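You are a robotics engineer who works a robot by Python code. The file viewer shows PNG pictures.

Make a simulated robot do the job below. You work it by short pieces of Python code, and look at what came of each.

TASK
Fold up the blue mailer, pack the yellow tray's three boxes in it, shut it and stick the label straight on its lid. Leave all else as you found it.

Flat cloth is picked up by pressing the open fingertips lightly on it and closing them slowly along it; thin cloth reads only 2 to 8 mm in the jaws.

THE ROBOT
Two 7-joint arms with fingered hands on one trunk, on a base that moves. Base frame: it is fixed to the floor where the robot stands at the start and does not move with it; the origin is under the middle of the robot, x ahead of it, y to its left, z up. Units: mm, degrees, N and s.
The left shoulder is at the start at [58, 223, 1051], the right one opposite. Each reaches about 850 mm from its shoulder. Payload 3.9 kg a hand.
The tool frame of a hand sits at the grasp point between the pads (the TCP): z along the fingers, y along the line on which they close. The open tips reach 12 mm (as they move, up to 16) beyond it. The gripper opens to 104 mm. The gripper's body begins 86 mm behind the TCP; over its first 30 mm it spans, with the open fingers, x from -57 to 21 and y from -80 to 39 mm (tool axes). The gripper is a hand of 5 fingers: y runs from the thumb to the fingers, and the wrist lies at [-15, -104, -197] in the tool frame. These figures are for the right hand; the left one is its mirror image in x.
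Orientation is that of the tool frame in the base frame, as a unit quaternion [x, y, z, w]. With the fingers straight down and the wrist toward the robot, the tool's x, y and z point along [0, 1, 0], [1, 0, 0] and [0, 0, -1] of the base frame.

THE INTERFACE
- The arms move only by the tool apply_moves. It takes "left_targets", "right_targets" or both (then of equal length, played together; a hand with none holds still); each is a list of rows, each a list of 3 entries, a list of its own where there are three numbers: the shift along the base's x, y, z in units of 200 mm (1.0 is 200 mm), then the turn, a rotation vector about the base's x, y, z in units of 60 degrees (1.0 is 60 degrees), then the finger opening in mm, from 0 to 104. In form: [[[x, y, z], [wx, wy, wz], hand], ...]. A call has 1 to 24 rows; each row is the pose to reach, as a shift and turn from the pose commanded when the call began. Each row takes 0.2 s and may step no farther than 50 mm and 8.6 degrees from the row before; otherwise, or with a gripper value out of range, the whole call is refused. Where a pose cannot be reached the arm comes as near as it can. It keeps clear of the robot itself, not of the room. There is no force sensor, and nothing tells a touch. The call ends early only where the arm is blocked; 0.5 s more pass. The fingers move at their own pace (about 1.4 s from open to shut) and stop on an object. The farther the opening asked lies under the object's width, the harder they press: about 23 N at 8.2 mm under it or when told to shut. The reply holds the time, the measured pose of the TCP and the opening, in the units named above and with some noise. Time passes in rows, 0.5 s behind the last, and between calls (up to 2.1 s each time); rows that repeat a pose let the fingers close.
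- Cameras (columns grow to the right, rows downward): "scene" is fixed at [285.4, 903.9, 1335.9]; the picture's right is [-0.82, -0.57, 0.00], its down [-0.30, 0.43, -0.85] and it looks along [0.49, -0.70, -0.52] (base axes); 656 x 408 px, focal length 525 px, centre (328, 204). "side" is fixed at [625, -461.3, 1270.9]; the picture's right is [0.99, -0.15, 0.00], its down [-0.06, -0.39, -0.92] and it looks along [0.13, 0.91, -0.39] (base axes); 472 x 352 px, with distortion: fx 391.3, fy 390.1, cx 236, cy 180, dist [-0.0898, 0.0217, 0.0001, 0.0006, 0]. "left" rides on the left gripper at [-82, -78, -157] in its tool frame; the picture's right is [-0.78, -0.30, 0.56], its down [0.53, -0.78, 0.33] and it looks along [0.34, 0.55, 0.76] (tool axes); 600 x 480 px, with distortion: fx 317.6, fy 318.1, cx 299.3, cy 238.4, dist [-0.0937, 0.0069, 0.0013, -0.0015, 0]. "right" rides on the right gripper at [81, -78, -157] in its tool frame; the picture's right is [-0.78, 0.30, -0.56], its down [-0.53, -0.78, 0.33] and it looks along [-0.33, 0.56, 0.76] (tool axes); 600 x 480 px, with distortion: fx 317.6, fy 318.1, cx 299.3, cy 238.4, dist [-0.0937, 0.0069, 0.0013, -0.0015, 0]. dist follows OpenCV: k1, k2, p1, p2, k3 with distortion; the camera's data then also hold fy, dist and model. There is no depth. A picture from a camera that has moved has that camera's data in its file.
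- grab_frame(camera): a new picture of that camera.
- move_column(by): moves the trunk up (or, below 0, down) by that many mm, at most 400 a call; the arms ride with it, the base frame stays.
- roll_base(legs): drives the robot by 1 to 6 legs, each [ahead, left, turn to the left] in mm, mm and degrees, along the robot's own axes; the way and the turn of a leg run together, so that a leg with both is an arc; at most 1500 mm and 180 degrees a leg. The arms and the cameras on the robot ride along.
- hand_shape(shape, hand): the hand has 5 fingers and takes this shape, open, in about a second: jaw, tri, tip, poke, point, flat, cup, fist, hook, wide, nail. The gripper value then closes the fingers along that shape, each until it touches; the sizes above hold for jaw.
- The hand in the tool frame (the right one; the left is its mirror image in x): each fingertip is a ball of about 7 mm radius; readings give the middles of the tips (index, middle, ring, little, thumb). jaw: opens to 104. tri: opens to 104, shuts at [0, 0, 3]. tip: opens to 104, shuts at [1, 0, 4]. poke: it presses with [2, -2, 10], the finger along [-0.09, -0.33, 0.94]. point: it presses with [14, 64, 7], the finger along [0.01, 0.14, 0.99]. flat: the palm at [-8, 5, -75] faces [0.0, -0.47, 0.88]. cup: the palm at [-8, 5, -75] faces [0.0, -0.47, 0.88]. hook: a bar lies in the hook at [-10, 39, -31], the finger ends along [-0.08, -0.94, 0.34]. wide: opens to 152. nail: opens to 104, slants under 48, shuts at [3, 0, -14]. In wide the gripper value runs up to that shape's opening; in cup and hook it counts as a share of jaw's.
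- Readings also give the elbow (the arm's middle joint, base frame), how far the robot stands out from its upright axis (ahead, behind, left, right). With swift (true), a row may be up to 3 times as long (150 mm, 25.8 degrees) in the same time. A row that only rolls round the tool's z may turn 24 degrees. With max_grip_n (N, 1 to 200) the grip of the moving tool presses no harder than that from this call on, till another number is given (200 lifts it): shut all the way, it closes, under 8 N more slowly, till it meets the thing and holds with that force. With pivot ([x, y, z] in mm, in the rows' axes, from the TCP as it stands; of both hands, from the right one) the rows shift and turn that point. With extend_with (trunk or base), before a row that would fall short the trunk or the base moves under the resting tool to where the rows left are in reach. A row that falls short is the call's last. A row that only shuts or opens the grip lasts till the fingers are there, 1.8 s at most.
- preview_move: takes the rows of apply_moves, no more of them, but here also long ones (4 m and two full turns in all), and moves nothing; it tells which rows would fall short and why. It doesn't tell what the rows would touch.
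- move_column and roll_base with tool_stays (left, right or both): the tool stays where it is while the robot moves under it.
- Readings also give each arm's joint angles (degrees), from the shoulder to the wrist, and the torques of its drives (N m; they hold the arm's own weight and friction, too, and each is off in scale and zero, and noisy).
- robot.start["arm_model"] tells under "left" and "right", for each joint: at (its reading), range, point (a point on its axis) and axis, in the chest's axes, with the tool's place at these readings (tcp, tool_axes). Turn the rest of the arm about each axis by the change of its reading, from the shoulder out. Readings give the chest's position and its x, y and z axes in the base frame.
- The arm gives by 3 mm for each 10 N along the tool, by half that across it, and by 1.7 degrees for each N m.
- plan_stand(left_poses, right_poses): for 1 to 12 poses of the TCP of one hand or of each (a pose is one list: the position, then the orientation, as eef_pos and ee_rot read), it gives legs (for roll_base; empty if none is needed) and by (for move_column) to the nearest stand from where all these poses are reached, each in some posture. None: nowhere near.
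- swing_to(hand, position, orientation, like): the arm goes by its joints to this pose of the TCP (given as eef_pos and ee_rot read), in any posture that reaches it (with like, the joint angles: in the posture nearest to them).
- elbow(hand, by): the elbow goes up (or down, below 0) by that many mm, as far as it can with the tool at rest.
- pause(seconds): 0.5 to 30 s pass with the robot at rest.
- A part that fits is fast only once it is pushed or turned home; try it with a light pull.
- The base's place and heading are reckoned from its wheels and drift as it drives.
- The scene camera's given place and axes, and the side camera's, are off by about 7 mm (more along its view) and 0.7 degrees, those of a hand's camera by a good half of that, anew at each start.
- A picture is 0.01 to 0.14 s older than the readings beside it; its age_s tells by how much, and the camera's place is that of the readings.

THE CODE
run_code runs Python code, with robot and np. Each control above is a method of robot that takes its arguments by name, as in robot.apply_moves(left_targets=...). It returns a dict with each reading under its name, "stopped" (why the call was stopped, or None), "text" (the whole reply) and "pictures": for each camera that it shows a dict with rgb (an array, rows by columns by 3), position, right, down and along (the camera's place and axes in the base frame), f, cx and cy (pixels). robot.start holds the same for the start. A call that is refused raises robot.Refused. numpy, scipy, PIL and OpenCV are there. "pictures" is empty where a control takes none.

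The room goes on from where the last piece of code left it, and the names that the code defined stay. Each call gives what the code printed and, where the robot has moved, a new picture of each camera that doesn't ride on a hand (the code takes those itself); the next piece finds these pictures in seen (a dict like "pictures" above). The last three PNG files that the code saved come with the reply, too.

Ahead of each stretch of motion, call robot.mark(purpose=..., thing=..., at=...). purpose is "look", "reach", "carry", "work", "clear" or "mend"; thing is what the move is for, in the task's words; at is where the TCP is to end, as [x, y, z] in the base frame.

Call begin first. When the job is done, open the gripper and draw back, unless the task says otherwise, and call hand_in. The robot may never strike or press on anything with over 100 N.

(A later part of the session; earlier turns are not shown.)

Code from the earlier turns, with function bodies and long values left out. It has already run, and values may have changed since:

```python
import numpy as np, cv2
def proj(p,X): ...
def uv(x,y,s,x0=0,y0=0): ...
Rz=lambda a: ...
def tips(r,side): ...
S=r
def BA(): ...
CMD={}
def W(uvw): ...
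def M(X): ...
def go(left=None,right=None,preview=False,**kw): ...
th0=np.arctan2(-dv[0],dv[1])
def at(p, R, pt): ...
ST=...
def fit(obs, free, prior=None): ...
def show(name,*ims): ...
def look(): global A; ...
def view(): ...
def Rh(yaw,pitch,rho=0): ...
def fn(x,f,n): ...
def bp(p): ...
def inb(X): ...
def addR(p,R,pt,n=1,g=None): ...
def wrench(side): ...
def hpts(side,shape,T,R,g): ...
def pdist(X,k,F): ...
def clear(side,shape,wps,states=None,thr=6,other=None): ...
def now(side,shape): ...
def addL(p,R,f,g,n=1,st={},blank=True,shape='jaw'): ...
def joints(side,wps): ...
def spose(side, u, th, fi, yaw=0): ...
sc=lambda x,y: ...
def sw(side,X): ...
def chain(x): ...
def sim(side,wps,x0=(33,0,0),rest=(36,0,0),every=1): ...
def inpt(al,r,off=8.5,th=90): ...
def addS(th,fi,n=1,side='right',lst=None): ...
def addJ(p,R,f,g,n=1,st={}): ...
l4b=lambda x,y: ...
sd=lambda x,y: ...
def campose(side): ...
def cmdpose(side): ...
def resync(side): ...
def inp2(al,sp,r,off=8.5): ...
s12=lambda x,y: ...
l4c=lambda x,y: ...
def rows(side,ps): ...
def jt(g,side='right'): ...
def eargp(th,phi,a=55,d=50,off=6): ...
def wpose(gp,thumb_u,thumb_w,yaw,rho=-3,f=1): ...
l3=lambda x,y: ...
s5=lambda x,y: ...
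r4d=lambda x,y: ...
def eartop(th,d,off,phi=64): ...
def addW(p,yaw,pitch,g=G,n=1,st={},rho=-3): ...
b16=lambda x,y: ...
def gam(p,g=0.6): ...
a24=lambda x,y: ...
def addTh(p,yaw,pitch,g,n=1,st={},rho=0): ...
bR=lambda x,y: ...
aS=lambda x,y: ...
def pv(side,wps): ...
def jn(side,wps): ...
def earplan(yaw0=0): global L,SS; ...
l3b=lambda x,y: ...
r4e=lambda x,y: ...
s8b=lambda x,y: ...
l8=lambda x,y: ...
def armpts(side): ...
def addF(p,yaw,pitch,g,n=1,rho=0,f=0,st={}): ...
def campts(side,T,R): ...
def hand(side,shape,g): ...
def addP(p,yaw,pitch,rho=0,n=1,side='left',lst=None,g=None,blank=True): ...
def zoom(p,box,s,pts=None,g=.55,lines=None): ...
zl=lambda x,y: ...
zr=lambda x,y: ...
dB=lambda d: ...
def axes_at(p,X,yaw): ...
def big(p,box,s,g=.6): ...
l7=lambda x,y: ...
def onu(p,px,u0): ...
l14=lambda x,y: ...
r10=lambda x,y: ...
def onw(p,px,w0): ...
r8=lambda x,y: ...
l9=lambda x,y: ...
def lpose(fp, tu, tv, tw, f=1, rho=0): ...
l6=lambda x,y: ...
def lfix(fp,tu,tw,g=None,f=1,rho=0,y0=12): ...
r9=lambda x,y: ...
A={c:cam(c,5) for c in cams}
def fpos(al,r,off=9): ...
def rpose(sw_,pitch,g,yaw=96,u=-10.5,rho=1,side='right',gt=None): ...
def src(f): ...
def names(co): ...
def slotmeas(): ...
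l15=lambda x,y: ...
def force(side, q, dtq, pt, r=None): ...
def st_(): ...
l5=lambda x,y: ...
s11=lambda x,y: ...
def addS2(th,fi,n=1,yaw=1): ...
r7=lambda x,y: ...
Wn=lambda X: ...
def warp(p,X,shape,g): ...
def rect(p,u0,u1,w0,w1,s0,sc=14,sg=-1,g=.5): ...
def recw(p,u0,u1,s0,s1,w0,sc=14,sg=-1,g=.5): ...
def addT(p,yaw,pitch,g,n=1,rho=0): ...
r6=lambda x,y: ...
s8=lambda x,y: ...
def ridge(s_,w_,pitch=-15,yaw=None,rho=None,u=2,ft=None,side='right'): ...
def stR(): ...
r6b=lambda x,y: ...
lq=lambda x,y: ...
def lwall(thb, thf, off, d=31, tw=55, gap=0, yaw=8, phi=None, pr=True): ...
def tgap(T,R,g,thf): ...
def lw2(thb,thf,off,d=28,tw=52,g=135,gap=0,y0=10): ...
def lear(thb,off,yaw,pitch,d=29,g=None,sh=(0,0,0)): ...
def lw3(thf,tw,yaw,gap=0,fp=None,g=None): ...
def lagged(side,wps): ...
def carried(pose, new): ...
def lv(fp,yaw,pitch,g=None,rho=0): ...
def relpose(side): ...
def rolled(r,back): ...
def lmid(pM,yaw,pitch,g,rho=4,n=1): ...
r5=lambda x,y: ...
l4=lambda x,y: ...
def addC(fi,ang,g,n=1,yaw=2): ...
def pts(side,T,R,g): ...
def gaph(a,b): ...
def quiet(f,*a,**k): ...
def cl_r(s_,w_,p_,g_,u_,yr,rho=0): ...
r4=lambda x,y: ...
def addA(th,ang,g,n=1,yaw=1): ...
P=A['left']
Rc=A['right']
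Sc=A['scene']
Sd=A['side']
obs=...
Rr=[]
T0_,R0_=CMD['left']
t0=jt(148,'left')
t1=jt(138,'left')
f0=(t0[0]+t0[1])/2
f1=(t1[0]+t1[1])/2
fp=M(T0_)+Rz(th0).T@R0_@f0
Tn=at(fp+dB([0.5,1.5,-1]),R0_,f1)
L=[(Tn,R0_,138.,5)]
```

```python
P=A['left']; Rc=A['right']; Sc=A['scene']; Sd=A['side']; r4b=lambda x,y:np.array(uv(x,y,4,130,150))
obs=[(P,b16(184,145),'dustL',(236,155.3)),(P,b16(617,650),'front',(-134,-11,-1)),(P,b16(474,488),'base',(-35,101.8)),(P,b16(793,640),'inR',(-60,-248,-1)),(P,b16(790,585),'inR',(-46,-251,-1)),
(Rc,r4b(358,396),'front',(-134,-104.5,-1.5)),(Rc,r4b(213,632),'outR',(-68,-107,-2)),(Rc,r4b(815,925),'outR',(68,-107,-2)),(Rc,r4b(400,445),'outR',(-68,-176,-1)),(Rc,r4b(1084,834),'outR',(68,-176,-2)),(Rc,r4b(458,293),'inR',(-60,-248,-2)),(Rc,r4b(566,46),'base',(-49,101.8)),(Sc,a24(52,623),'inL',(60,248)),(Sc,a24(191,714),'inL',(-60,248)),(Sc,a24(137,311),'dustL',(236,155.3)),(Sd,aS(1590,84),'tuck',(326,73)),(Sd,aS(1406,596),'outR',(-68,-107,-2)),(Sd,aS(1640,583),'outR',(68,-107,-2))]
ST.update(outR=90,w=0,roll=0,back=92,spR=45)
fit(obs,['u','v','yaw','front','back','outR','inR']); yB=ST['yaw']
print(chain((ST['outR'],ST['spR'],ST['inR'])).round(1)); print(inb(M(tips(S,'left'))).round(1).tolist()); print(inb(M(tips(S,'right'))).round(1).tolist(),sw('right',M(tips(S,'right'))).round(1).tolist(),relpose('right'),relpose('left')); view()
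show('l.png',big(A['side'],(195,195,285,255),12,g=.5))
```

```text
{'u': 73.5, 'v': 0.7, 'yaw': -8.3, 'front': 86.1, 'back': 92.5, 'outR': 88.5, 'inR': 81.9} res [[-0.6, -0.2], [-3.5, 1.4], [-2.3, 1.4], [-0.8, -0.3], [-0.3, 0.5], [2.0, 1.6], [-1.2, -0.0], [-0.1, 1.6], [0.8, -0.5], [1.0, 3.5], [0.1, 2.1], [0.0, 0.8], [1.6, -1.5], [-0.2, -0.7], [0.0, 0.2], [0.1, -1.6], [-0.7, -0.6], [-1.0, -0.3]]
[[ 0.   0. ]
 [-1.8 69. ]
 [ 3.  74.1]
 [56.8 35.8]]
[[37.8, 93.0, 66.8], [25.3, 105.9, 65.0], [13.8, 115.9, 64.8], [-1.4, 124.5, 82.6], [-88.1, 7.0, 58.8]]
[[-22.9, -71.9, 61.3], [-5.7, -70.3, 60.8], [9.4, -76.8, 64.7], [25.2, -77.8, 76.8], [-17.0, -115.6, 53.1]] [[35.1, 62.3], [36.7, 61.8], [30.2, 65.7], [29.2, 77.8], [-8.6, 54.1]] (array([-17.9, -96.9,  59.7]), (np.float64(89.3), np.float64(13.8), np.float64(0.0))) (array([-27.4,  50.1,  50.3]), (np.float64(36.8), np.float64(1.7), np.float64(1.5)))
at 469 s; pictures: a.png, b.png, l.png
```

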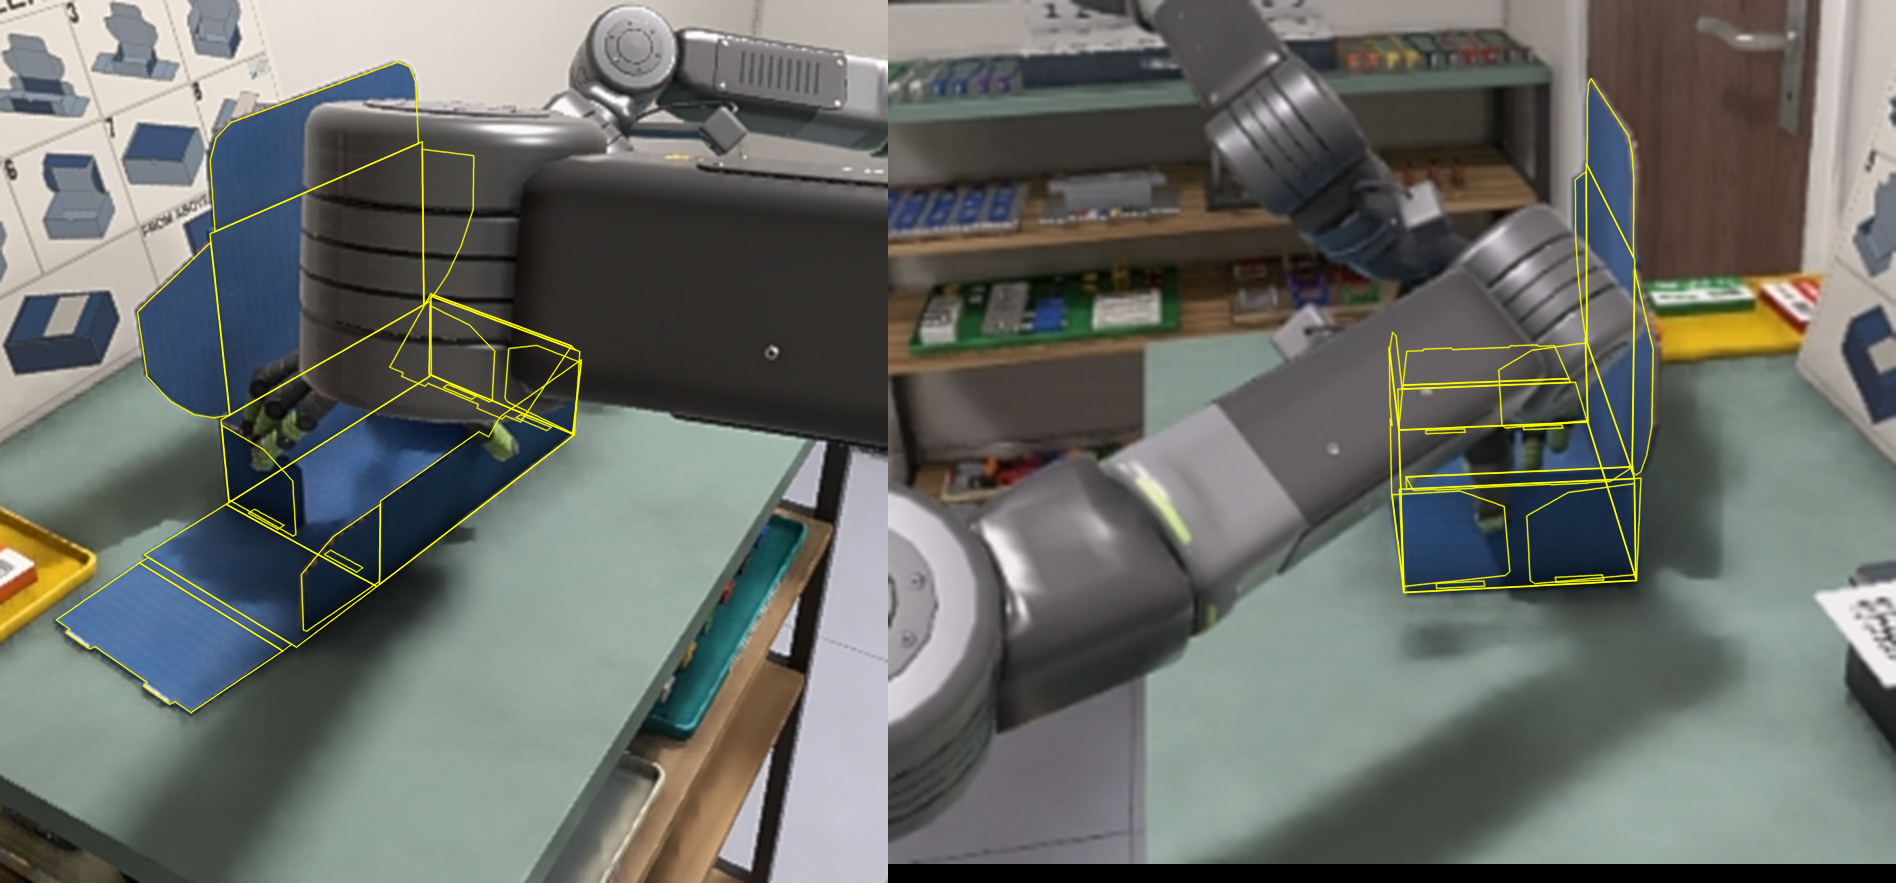

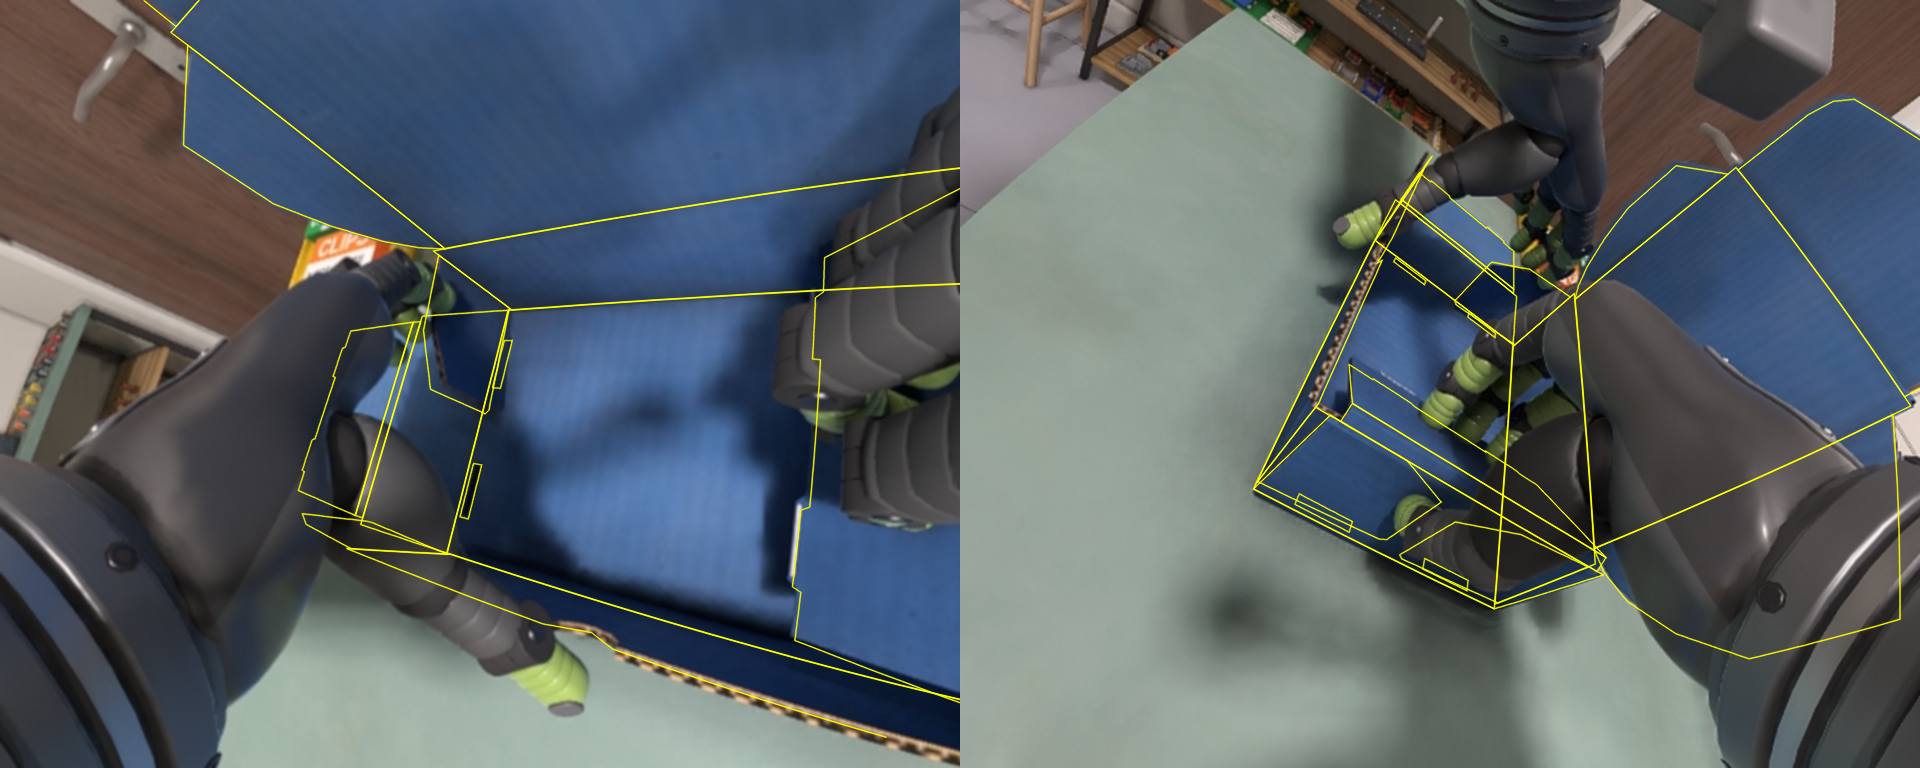

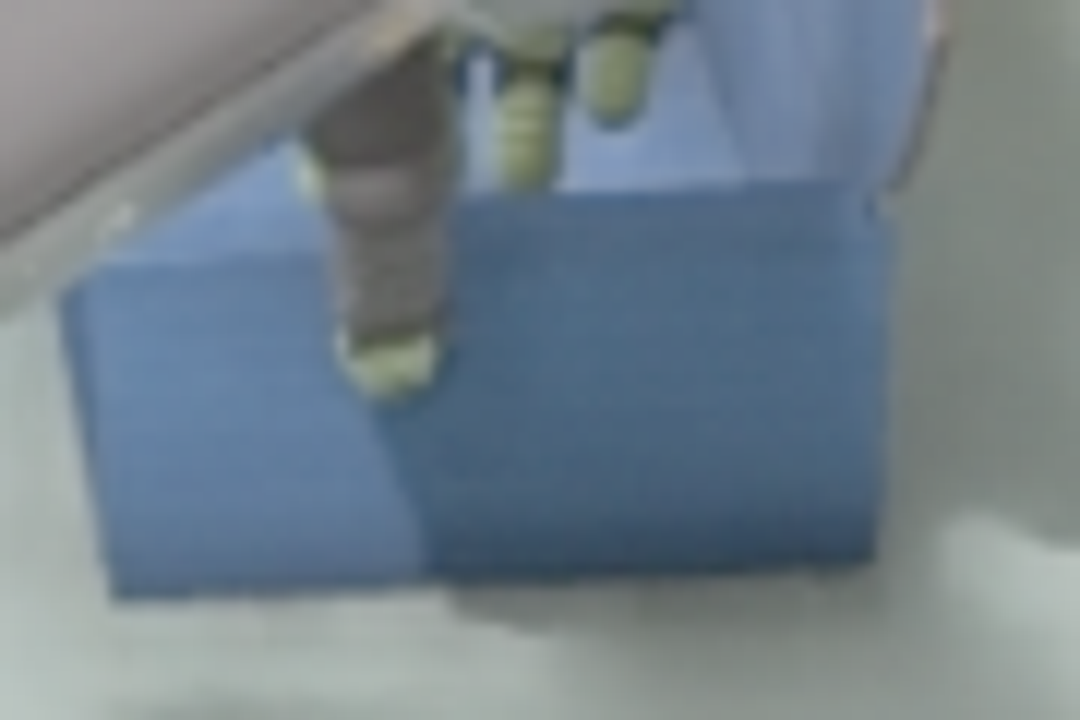

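```python
U=-17.5; Rr=[]
for al,sp,r_,wt,st,n in[(135,52,33,49,-12,2),(147,60,31.5,46,-12,2),(160,70,31,43,-11.5,2),(170,78,31.5,40.5,-11,2),(178,86,33,37.5,-10.5,2)]: addS2((st,wt),inp2(al,sp,r_,8),n,yaw=-0.5)
addS2((-9,35.5),(12,35),2,yaw=-0.3); Rr.append((None,None,None,2))
robot.mark(purpose='work',thing='blue mailer right inner wall',at=[float(x) for x in W(Rr[-2][0])])
go(right=Rr,max_grip_n=9); ST.update(outR=90,spR=88,inR=92); look()
print(inb(M(tips(S,'left'))).round(1).tolist(),np.round(S['left_fingertips'],1).tolist()); print(sw('right',M(tips(S,'right'))).round(1).tolist(),np.round(S['right_fingertips'],1).tolist())
show('l.png',zoom(A['right'],(150,130,430,410),4))
```

```text
31.8 [[34.5, 55.9], [34.4, 55.6], [34.7, 59.7], [-12.0, 50.0]]
27.1 [[30.0, 50.7], [29.8, 50.4], [30.3, 54.5], [-12.0, 47.0]]
21.2 [[24.8, 45.2], [24.6, 45.0], [25.2, 49.1], [-11.5, 44.0]]
16.2 [[20.3, 41.0], [20.1, 40.8], [20.9, 44.8], [-11.0, 41.5]]
11.7 [[16.2, 36.9], [16.1, 36.8], [17.0, 40.8], [-10.5, 38.5]]
6.0 [[12.1, 36.1], [12.0, 36.0], [12.8, 40.0], [-9.0, 36.5]]
left tcp [53.06 55.46 53.51] err [-0.56  1.27  3.24] 0.6deg g 142.8 q [  91.   14. -106.   90.   51.  -87.  111.] tq [16.1, -0.33, 5.16, 0.04, 0.06, 0.13, -0.23]
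   tips [[125.4, 87.7, 66.7], [113.9, 102.2, 65.1], [104.0, 113.8, 64.9], [91.3, 124.4, 83.2], [-12.2, 20.2, 58.7]]
right tcp [  42.25 -100.38   41.41] err [1.24 0.41 2.68] 0.3deg g 19.6 q [ 60.  31. -56.  79.  87. -71. -47.] tq [13.35, 2.2, 3.93, 3.23, 0.18, 0.09, 0.01]
   tips [[38.0, -85.2, 38.7], [55.4, -86.8, 38.8], [71.6, -88.5, 42.1], [85.6, -93.5, 53.8], [40.3, -111.6, 40.0]]
  >> right joints allow a turn about the tool's z of: [110.0, -110.0]
[[38.8, 93.7, 66.7], [25.3, 106.3, 65.1], [13.9, 116.4, 64.9], [-0.3, 125.0, 83.2], [-87.6, 7.0, 58.7]] [[-6.3, 79.4, -10.4], [11.9, 76.2, -8.5], [26.8, 73.1, -8.2], [42.6, 67.7, -26.4], [0.6, -73.9, -7.9]]
[[16.9, 39.7], [17.8, 39.8], [18.5, 43.1], [15.6, 54.8], [-8.9, 41.0]] [[6.5, 14.3, 3.0], [-10.9, 15.3, 3.0], [-27.2, 16.2, -0.2], [-41.9, 13.6, -11.8], [0.2, -11.4, 1.1]]
at 472 s; pictures: scene, side, a.png, b.png, l.png
```

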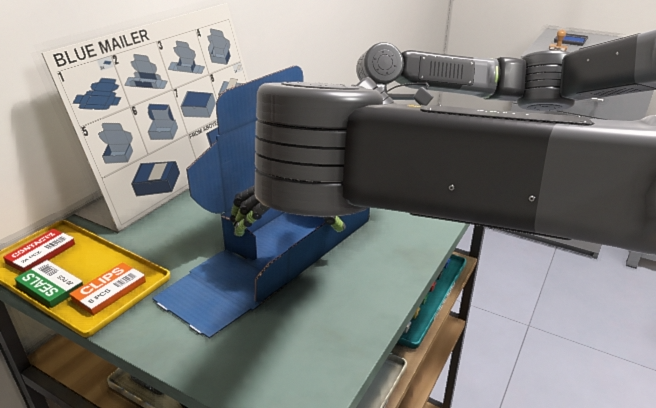

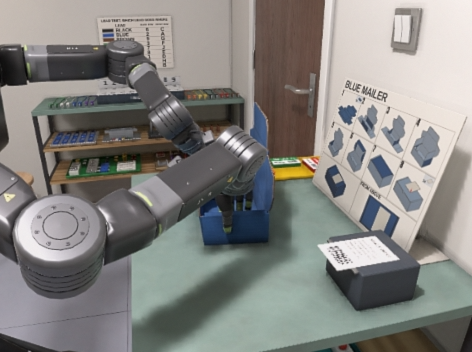

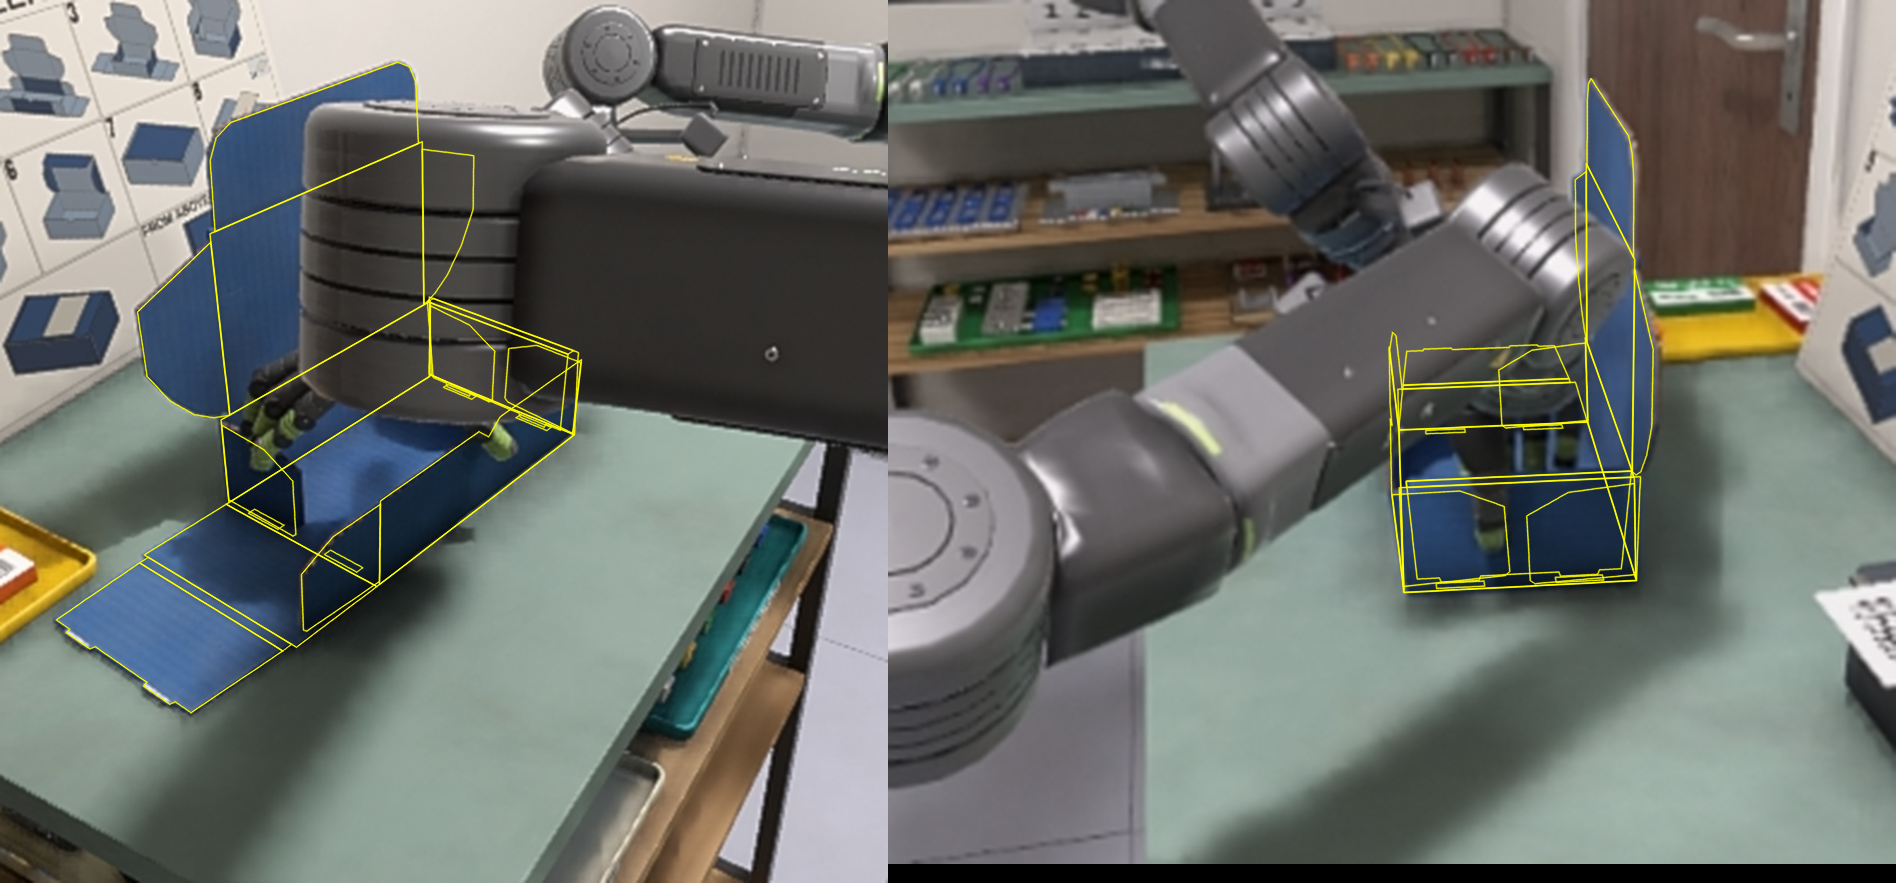

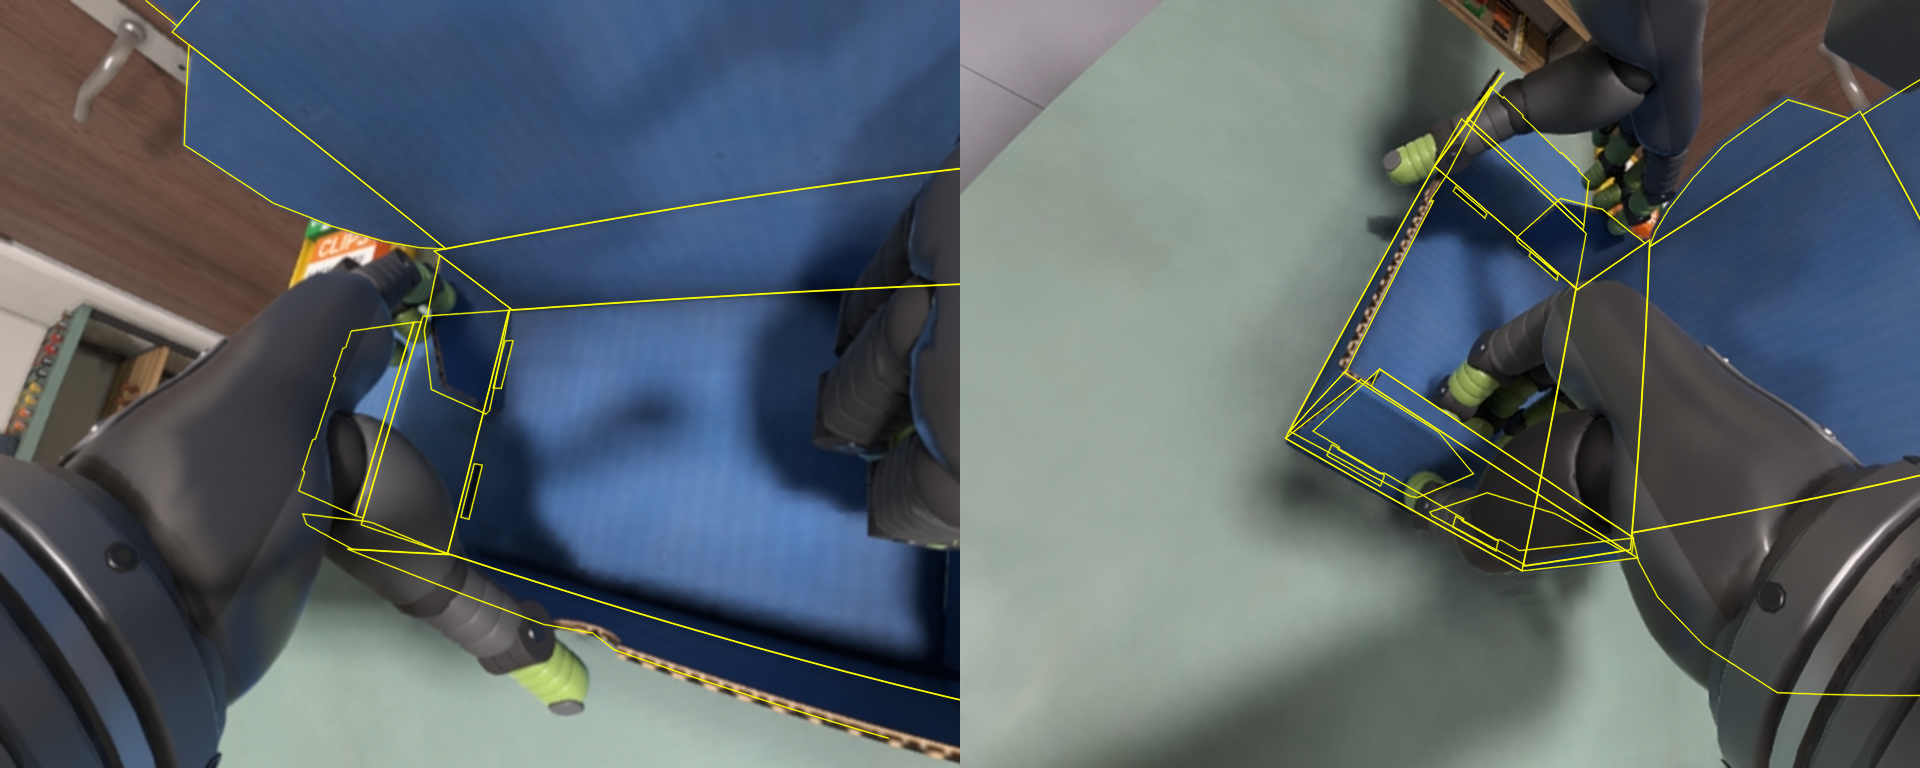

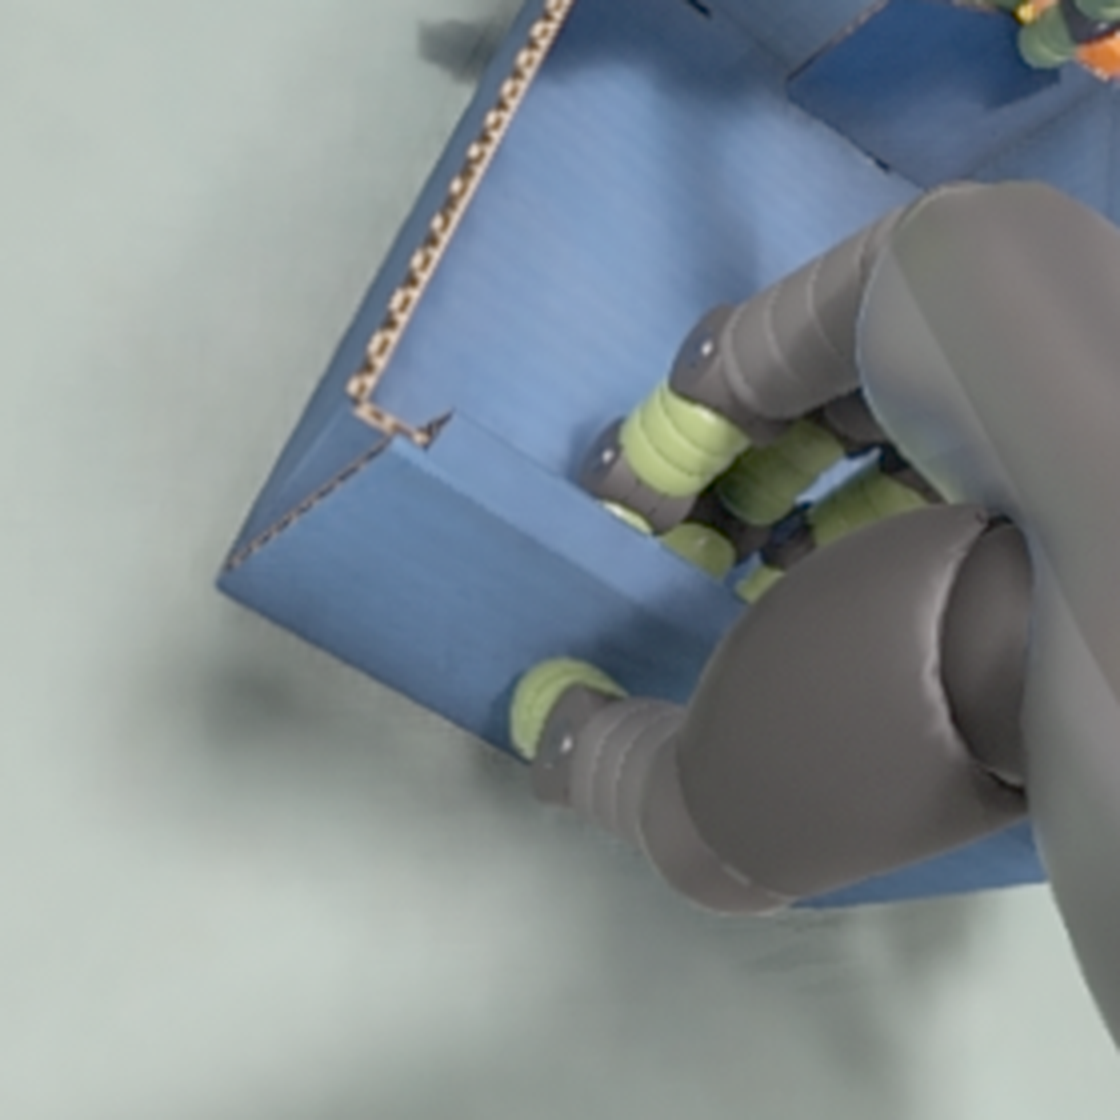

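```python
P=A['left']; Rc=A['right']; r4c=lambda x,y:np.array(uv(x,y,4,150,130))
show('a.png',big(P,(520,280,600,480),6,g=.4),big(Rc,(225,210,305,290),14,g=.5))
for s_ in(5,8,12,16,20): print(s_,[proj(P,W(bp([u_,-107+s_,w_])))[0].round(1).tolist() for u_,w_ in((-60,3),(-35,0),(-64,69))])
print(force('right',S['right_joint angles'],np.array(S['right_joint torques'])-np.array([15.4,2.6,5.0,5.0,0.7,0.6,0.12]),[0,0,3]))
```

```text
5 [[618.8, 423.5], [621.4, 368.3], [661.2, 459.9]]
8 [[611.6, 421.9], [614.3, 367.2], [650.2, 457.5]]
12 [[601.9, 419.9], [604.9, 365.7], [635.6, 454.3]]
16 [[592.4, 417.8], [595.6, 364.2], [621.2, 451.0]]
20 [[582.9, 415.7], [586.4, 362.7], [606.8, 447.7]]
(array([-0.6, -0.1,  4.7]), array([ 0.1, -0.7,  0.4, -0.9, -0.1, -0.3, -0. ]))
at 472 s; pictures: a.png
```

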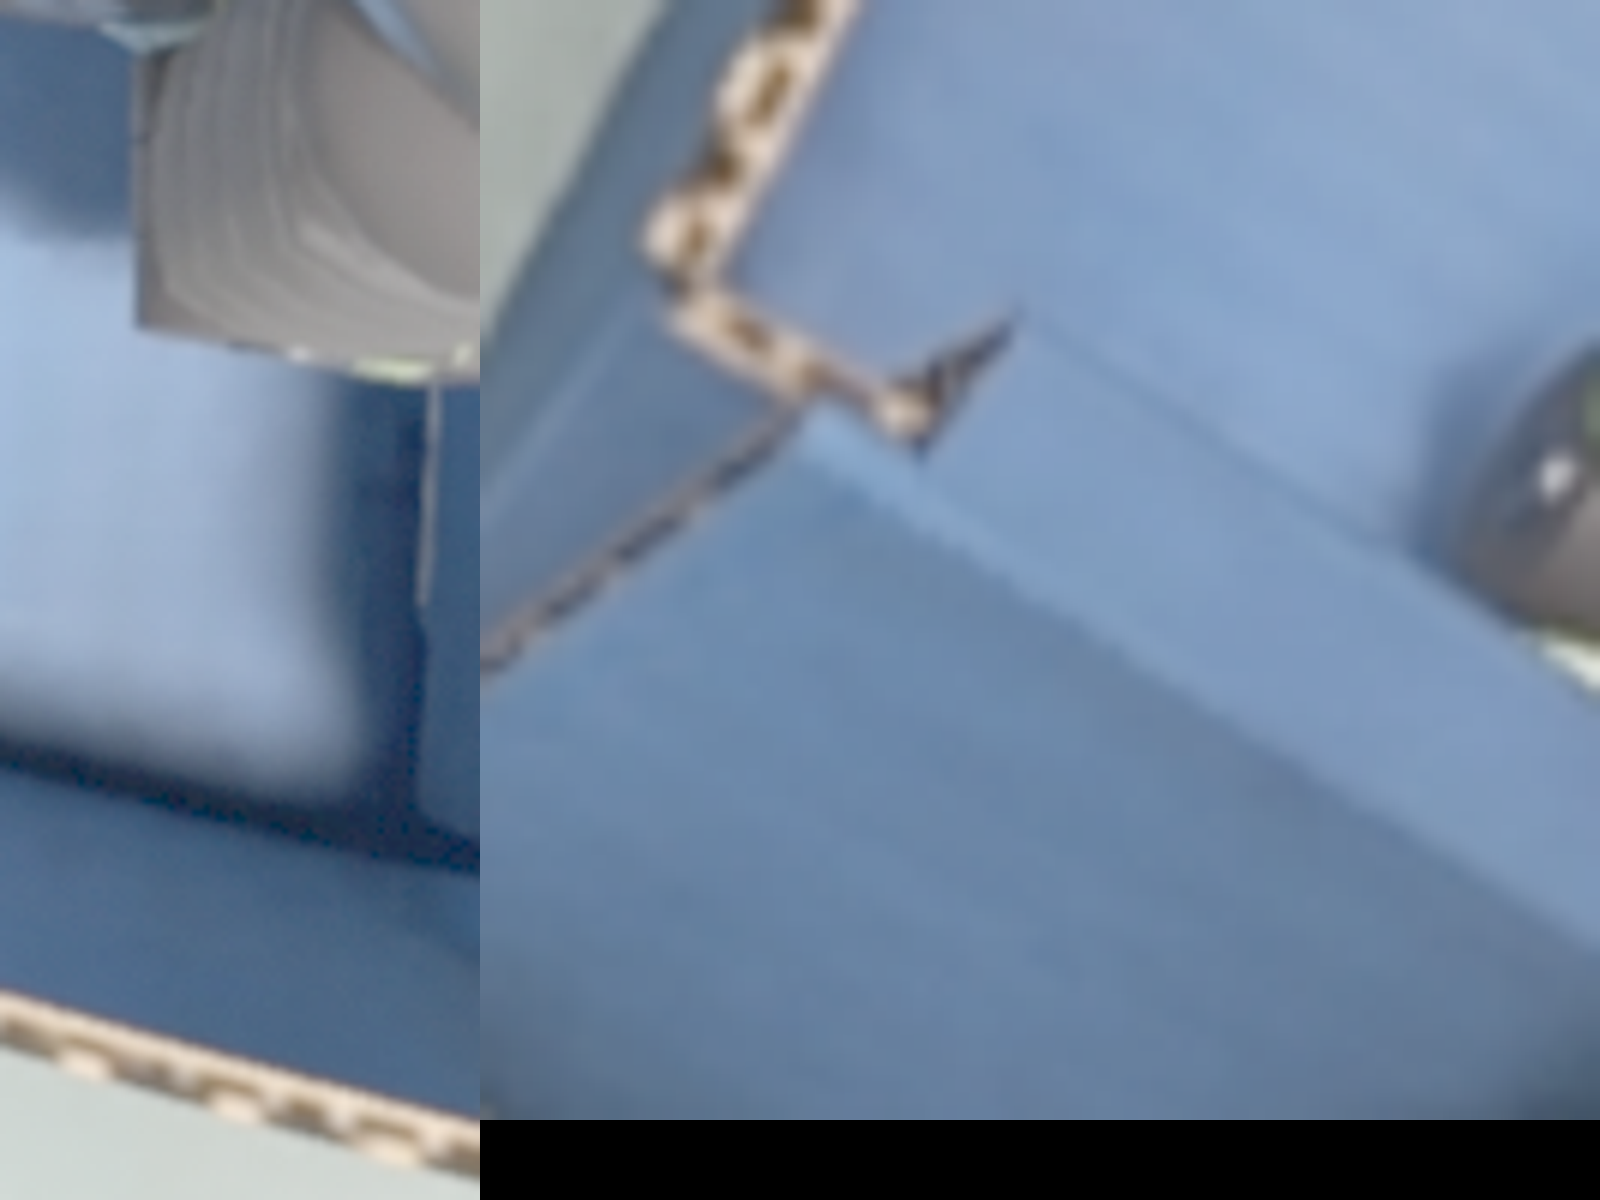

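```python
T1_,R1_=CMD['right']
Rr=[(M(T1_)+dB([0,0.5,4.5]),R1_,6.,2),(M(T1_)+dB([0,0,5]),R1_,0.,2),(None,None,None,2)]
robot.mark(purpose='work',thing='blue mailer right inner wall',at=[float(x) for x in W(Rr[-2][0])])
go(right=Rr,max_grip_n=20); look()
print(inb(M(tips(S,'left'))).round(1).tolist()); print(sw('right',M(tips(S,'right'))).round(1).tolist(),np.round(S['right_fingertips'],1).tolist())
show('l.png',big(A['left'],(520,280,600,480),6,g=.4),big(A['right'],(225,210,305,290),14,g=.5))
print(force('right',S['right_joint angles'],np.array(S['right_joint torques'])-np.array([15.4,2.6,5.0,5.0,0.7,0.6,0.12]),[0,0,3]))
```

```text
left tcp [53.62 54.91 53.11] err [-0.    0.72  2.84] 1.0deg g 134.9 q [  91.   14. -106.   90.   51.  -87.  111.] tq [15.37, -1.49, 5.01, 0.13, 0.47, 0.34, -0.21]
   tips [[125.6, 86.2, 65.9], [113.2, 100.2, 62.6], [102.3, 111.7, 62.9], [91.2, 123.9, 82.8], [-8.8, 21.2, 55.0]]
right tcp [  40.75 -101.56   44.01] err [-0.26 -0.76  0.28] 0.5deg g 13.9 q [ 61.  31. -56.  79.  87. -71. -47.] tq [17.59, 2.16, 6.11, 4.61, 0.59, 0.87, 0.02]
   tips [[36.6, -87.4, 40.2], [53.7, -89.5, 41.3], [71.1, -91.7, 45.2], [84.3, -94.7, 56.7], [39.5, -110.2, 42.6]]
  >> right joints allow a turn about the tool's z of: [110.0, -120.0]
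[[39.3, 92.2, 65.9], [24.9, 104.3, 62.6], [12.4, 114.0, 62.9], [-0.2, 124.5, 82.8], [-84.4, 8.4, 55.0]]
[[14.6, 41.2], [14.9, 42.3], [15.2, 46.2], [14.2, 57.7], [-7.6, 43.6]] [[6.3, 13.3, 4.1], [-11.0, 13.8, 3.1], [-28.5, 14.3, -0.7], [-42.1, 13.6, -12.1], [-0.1, -8.8, 1.2]]
(array([-1.9,  0. , -2.5]), array([ 0.4, -0.5, -0.1, -0.5, -0.1, -0.2, -0.1]))
at 474 s; pictures: scene, side, a.png, b.png, l.png
```

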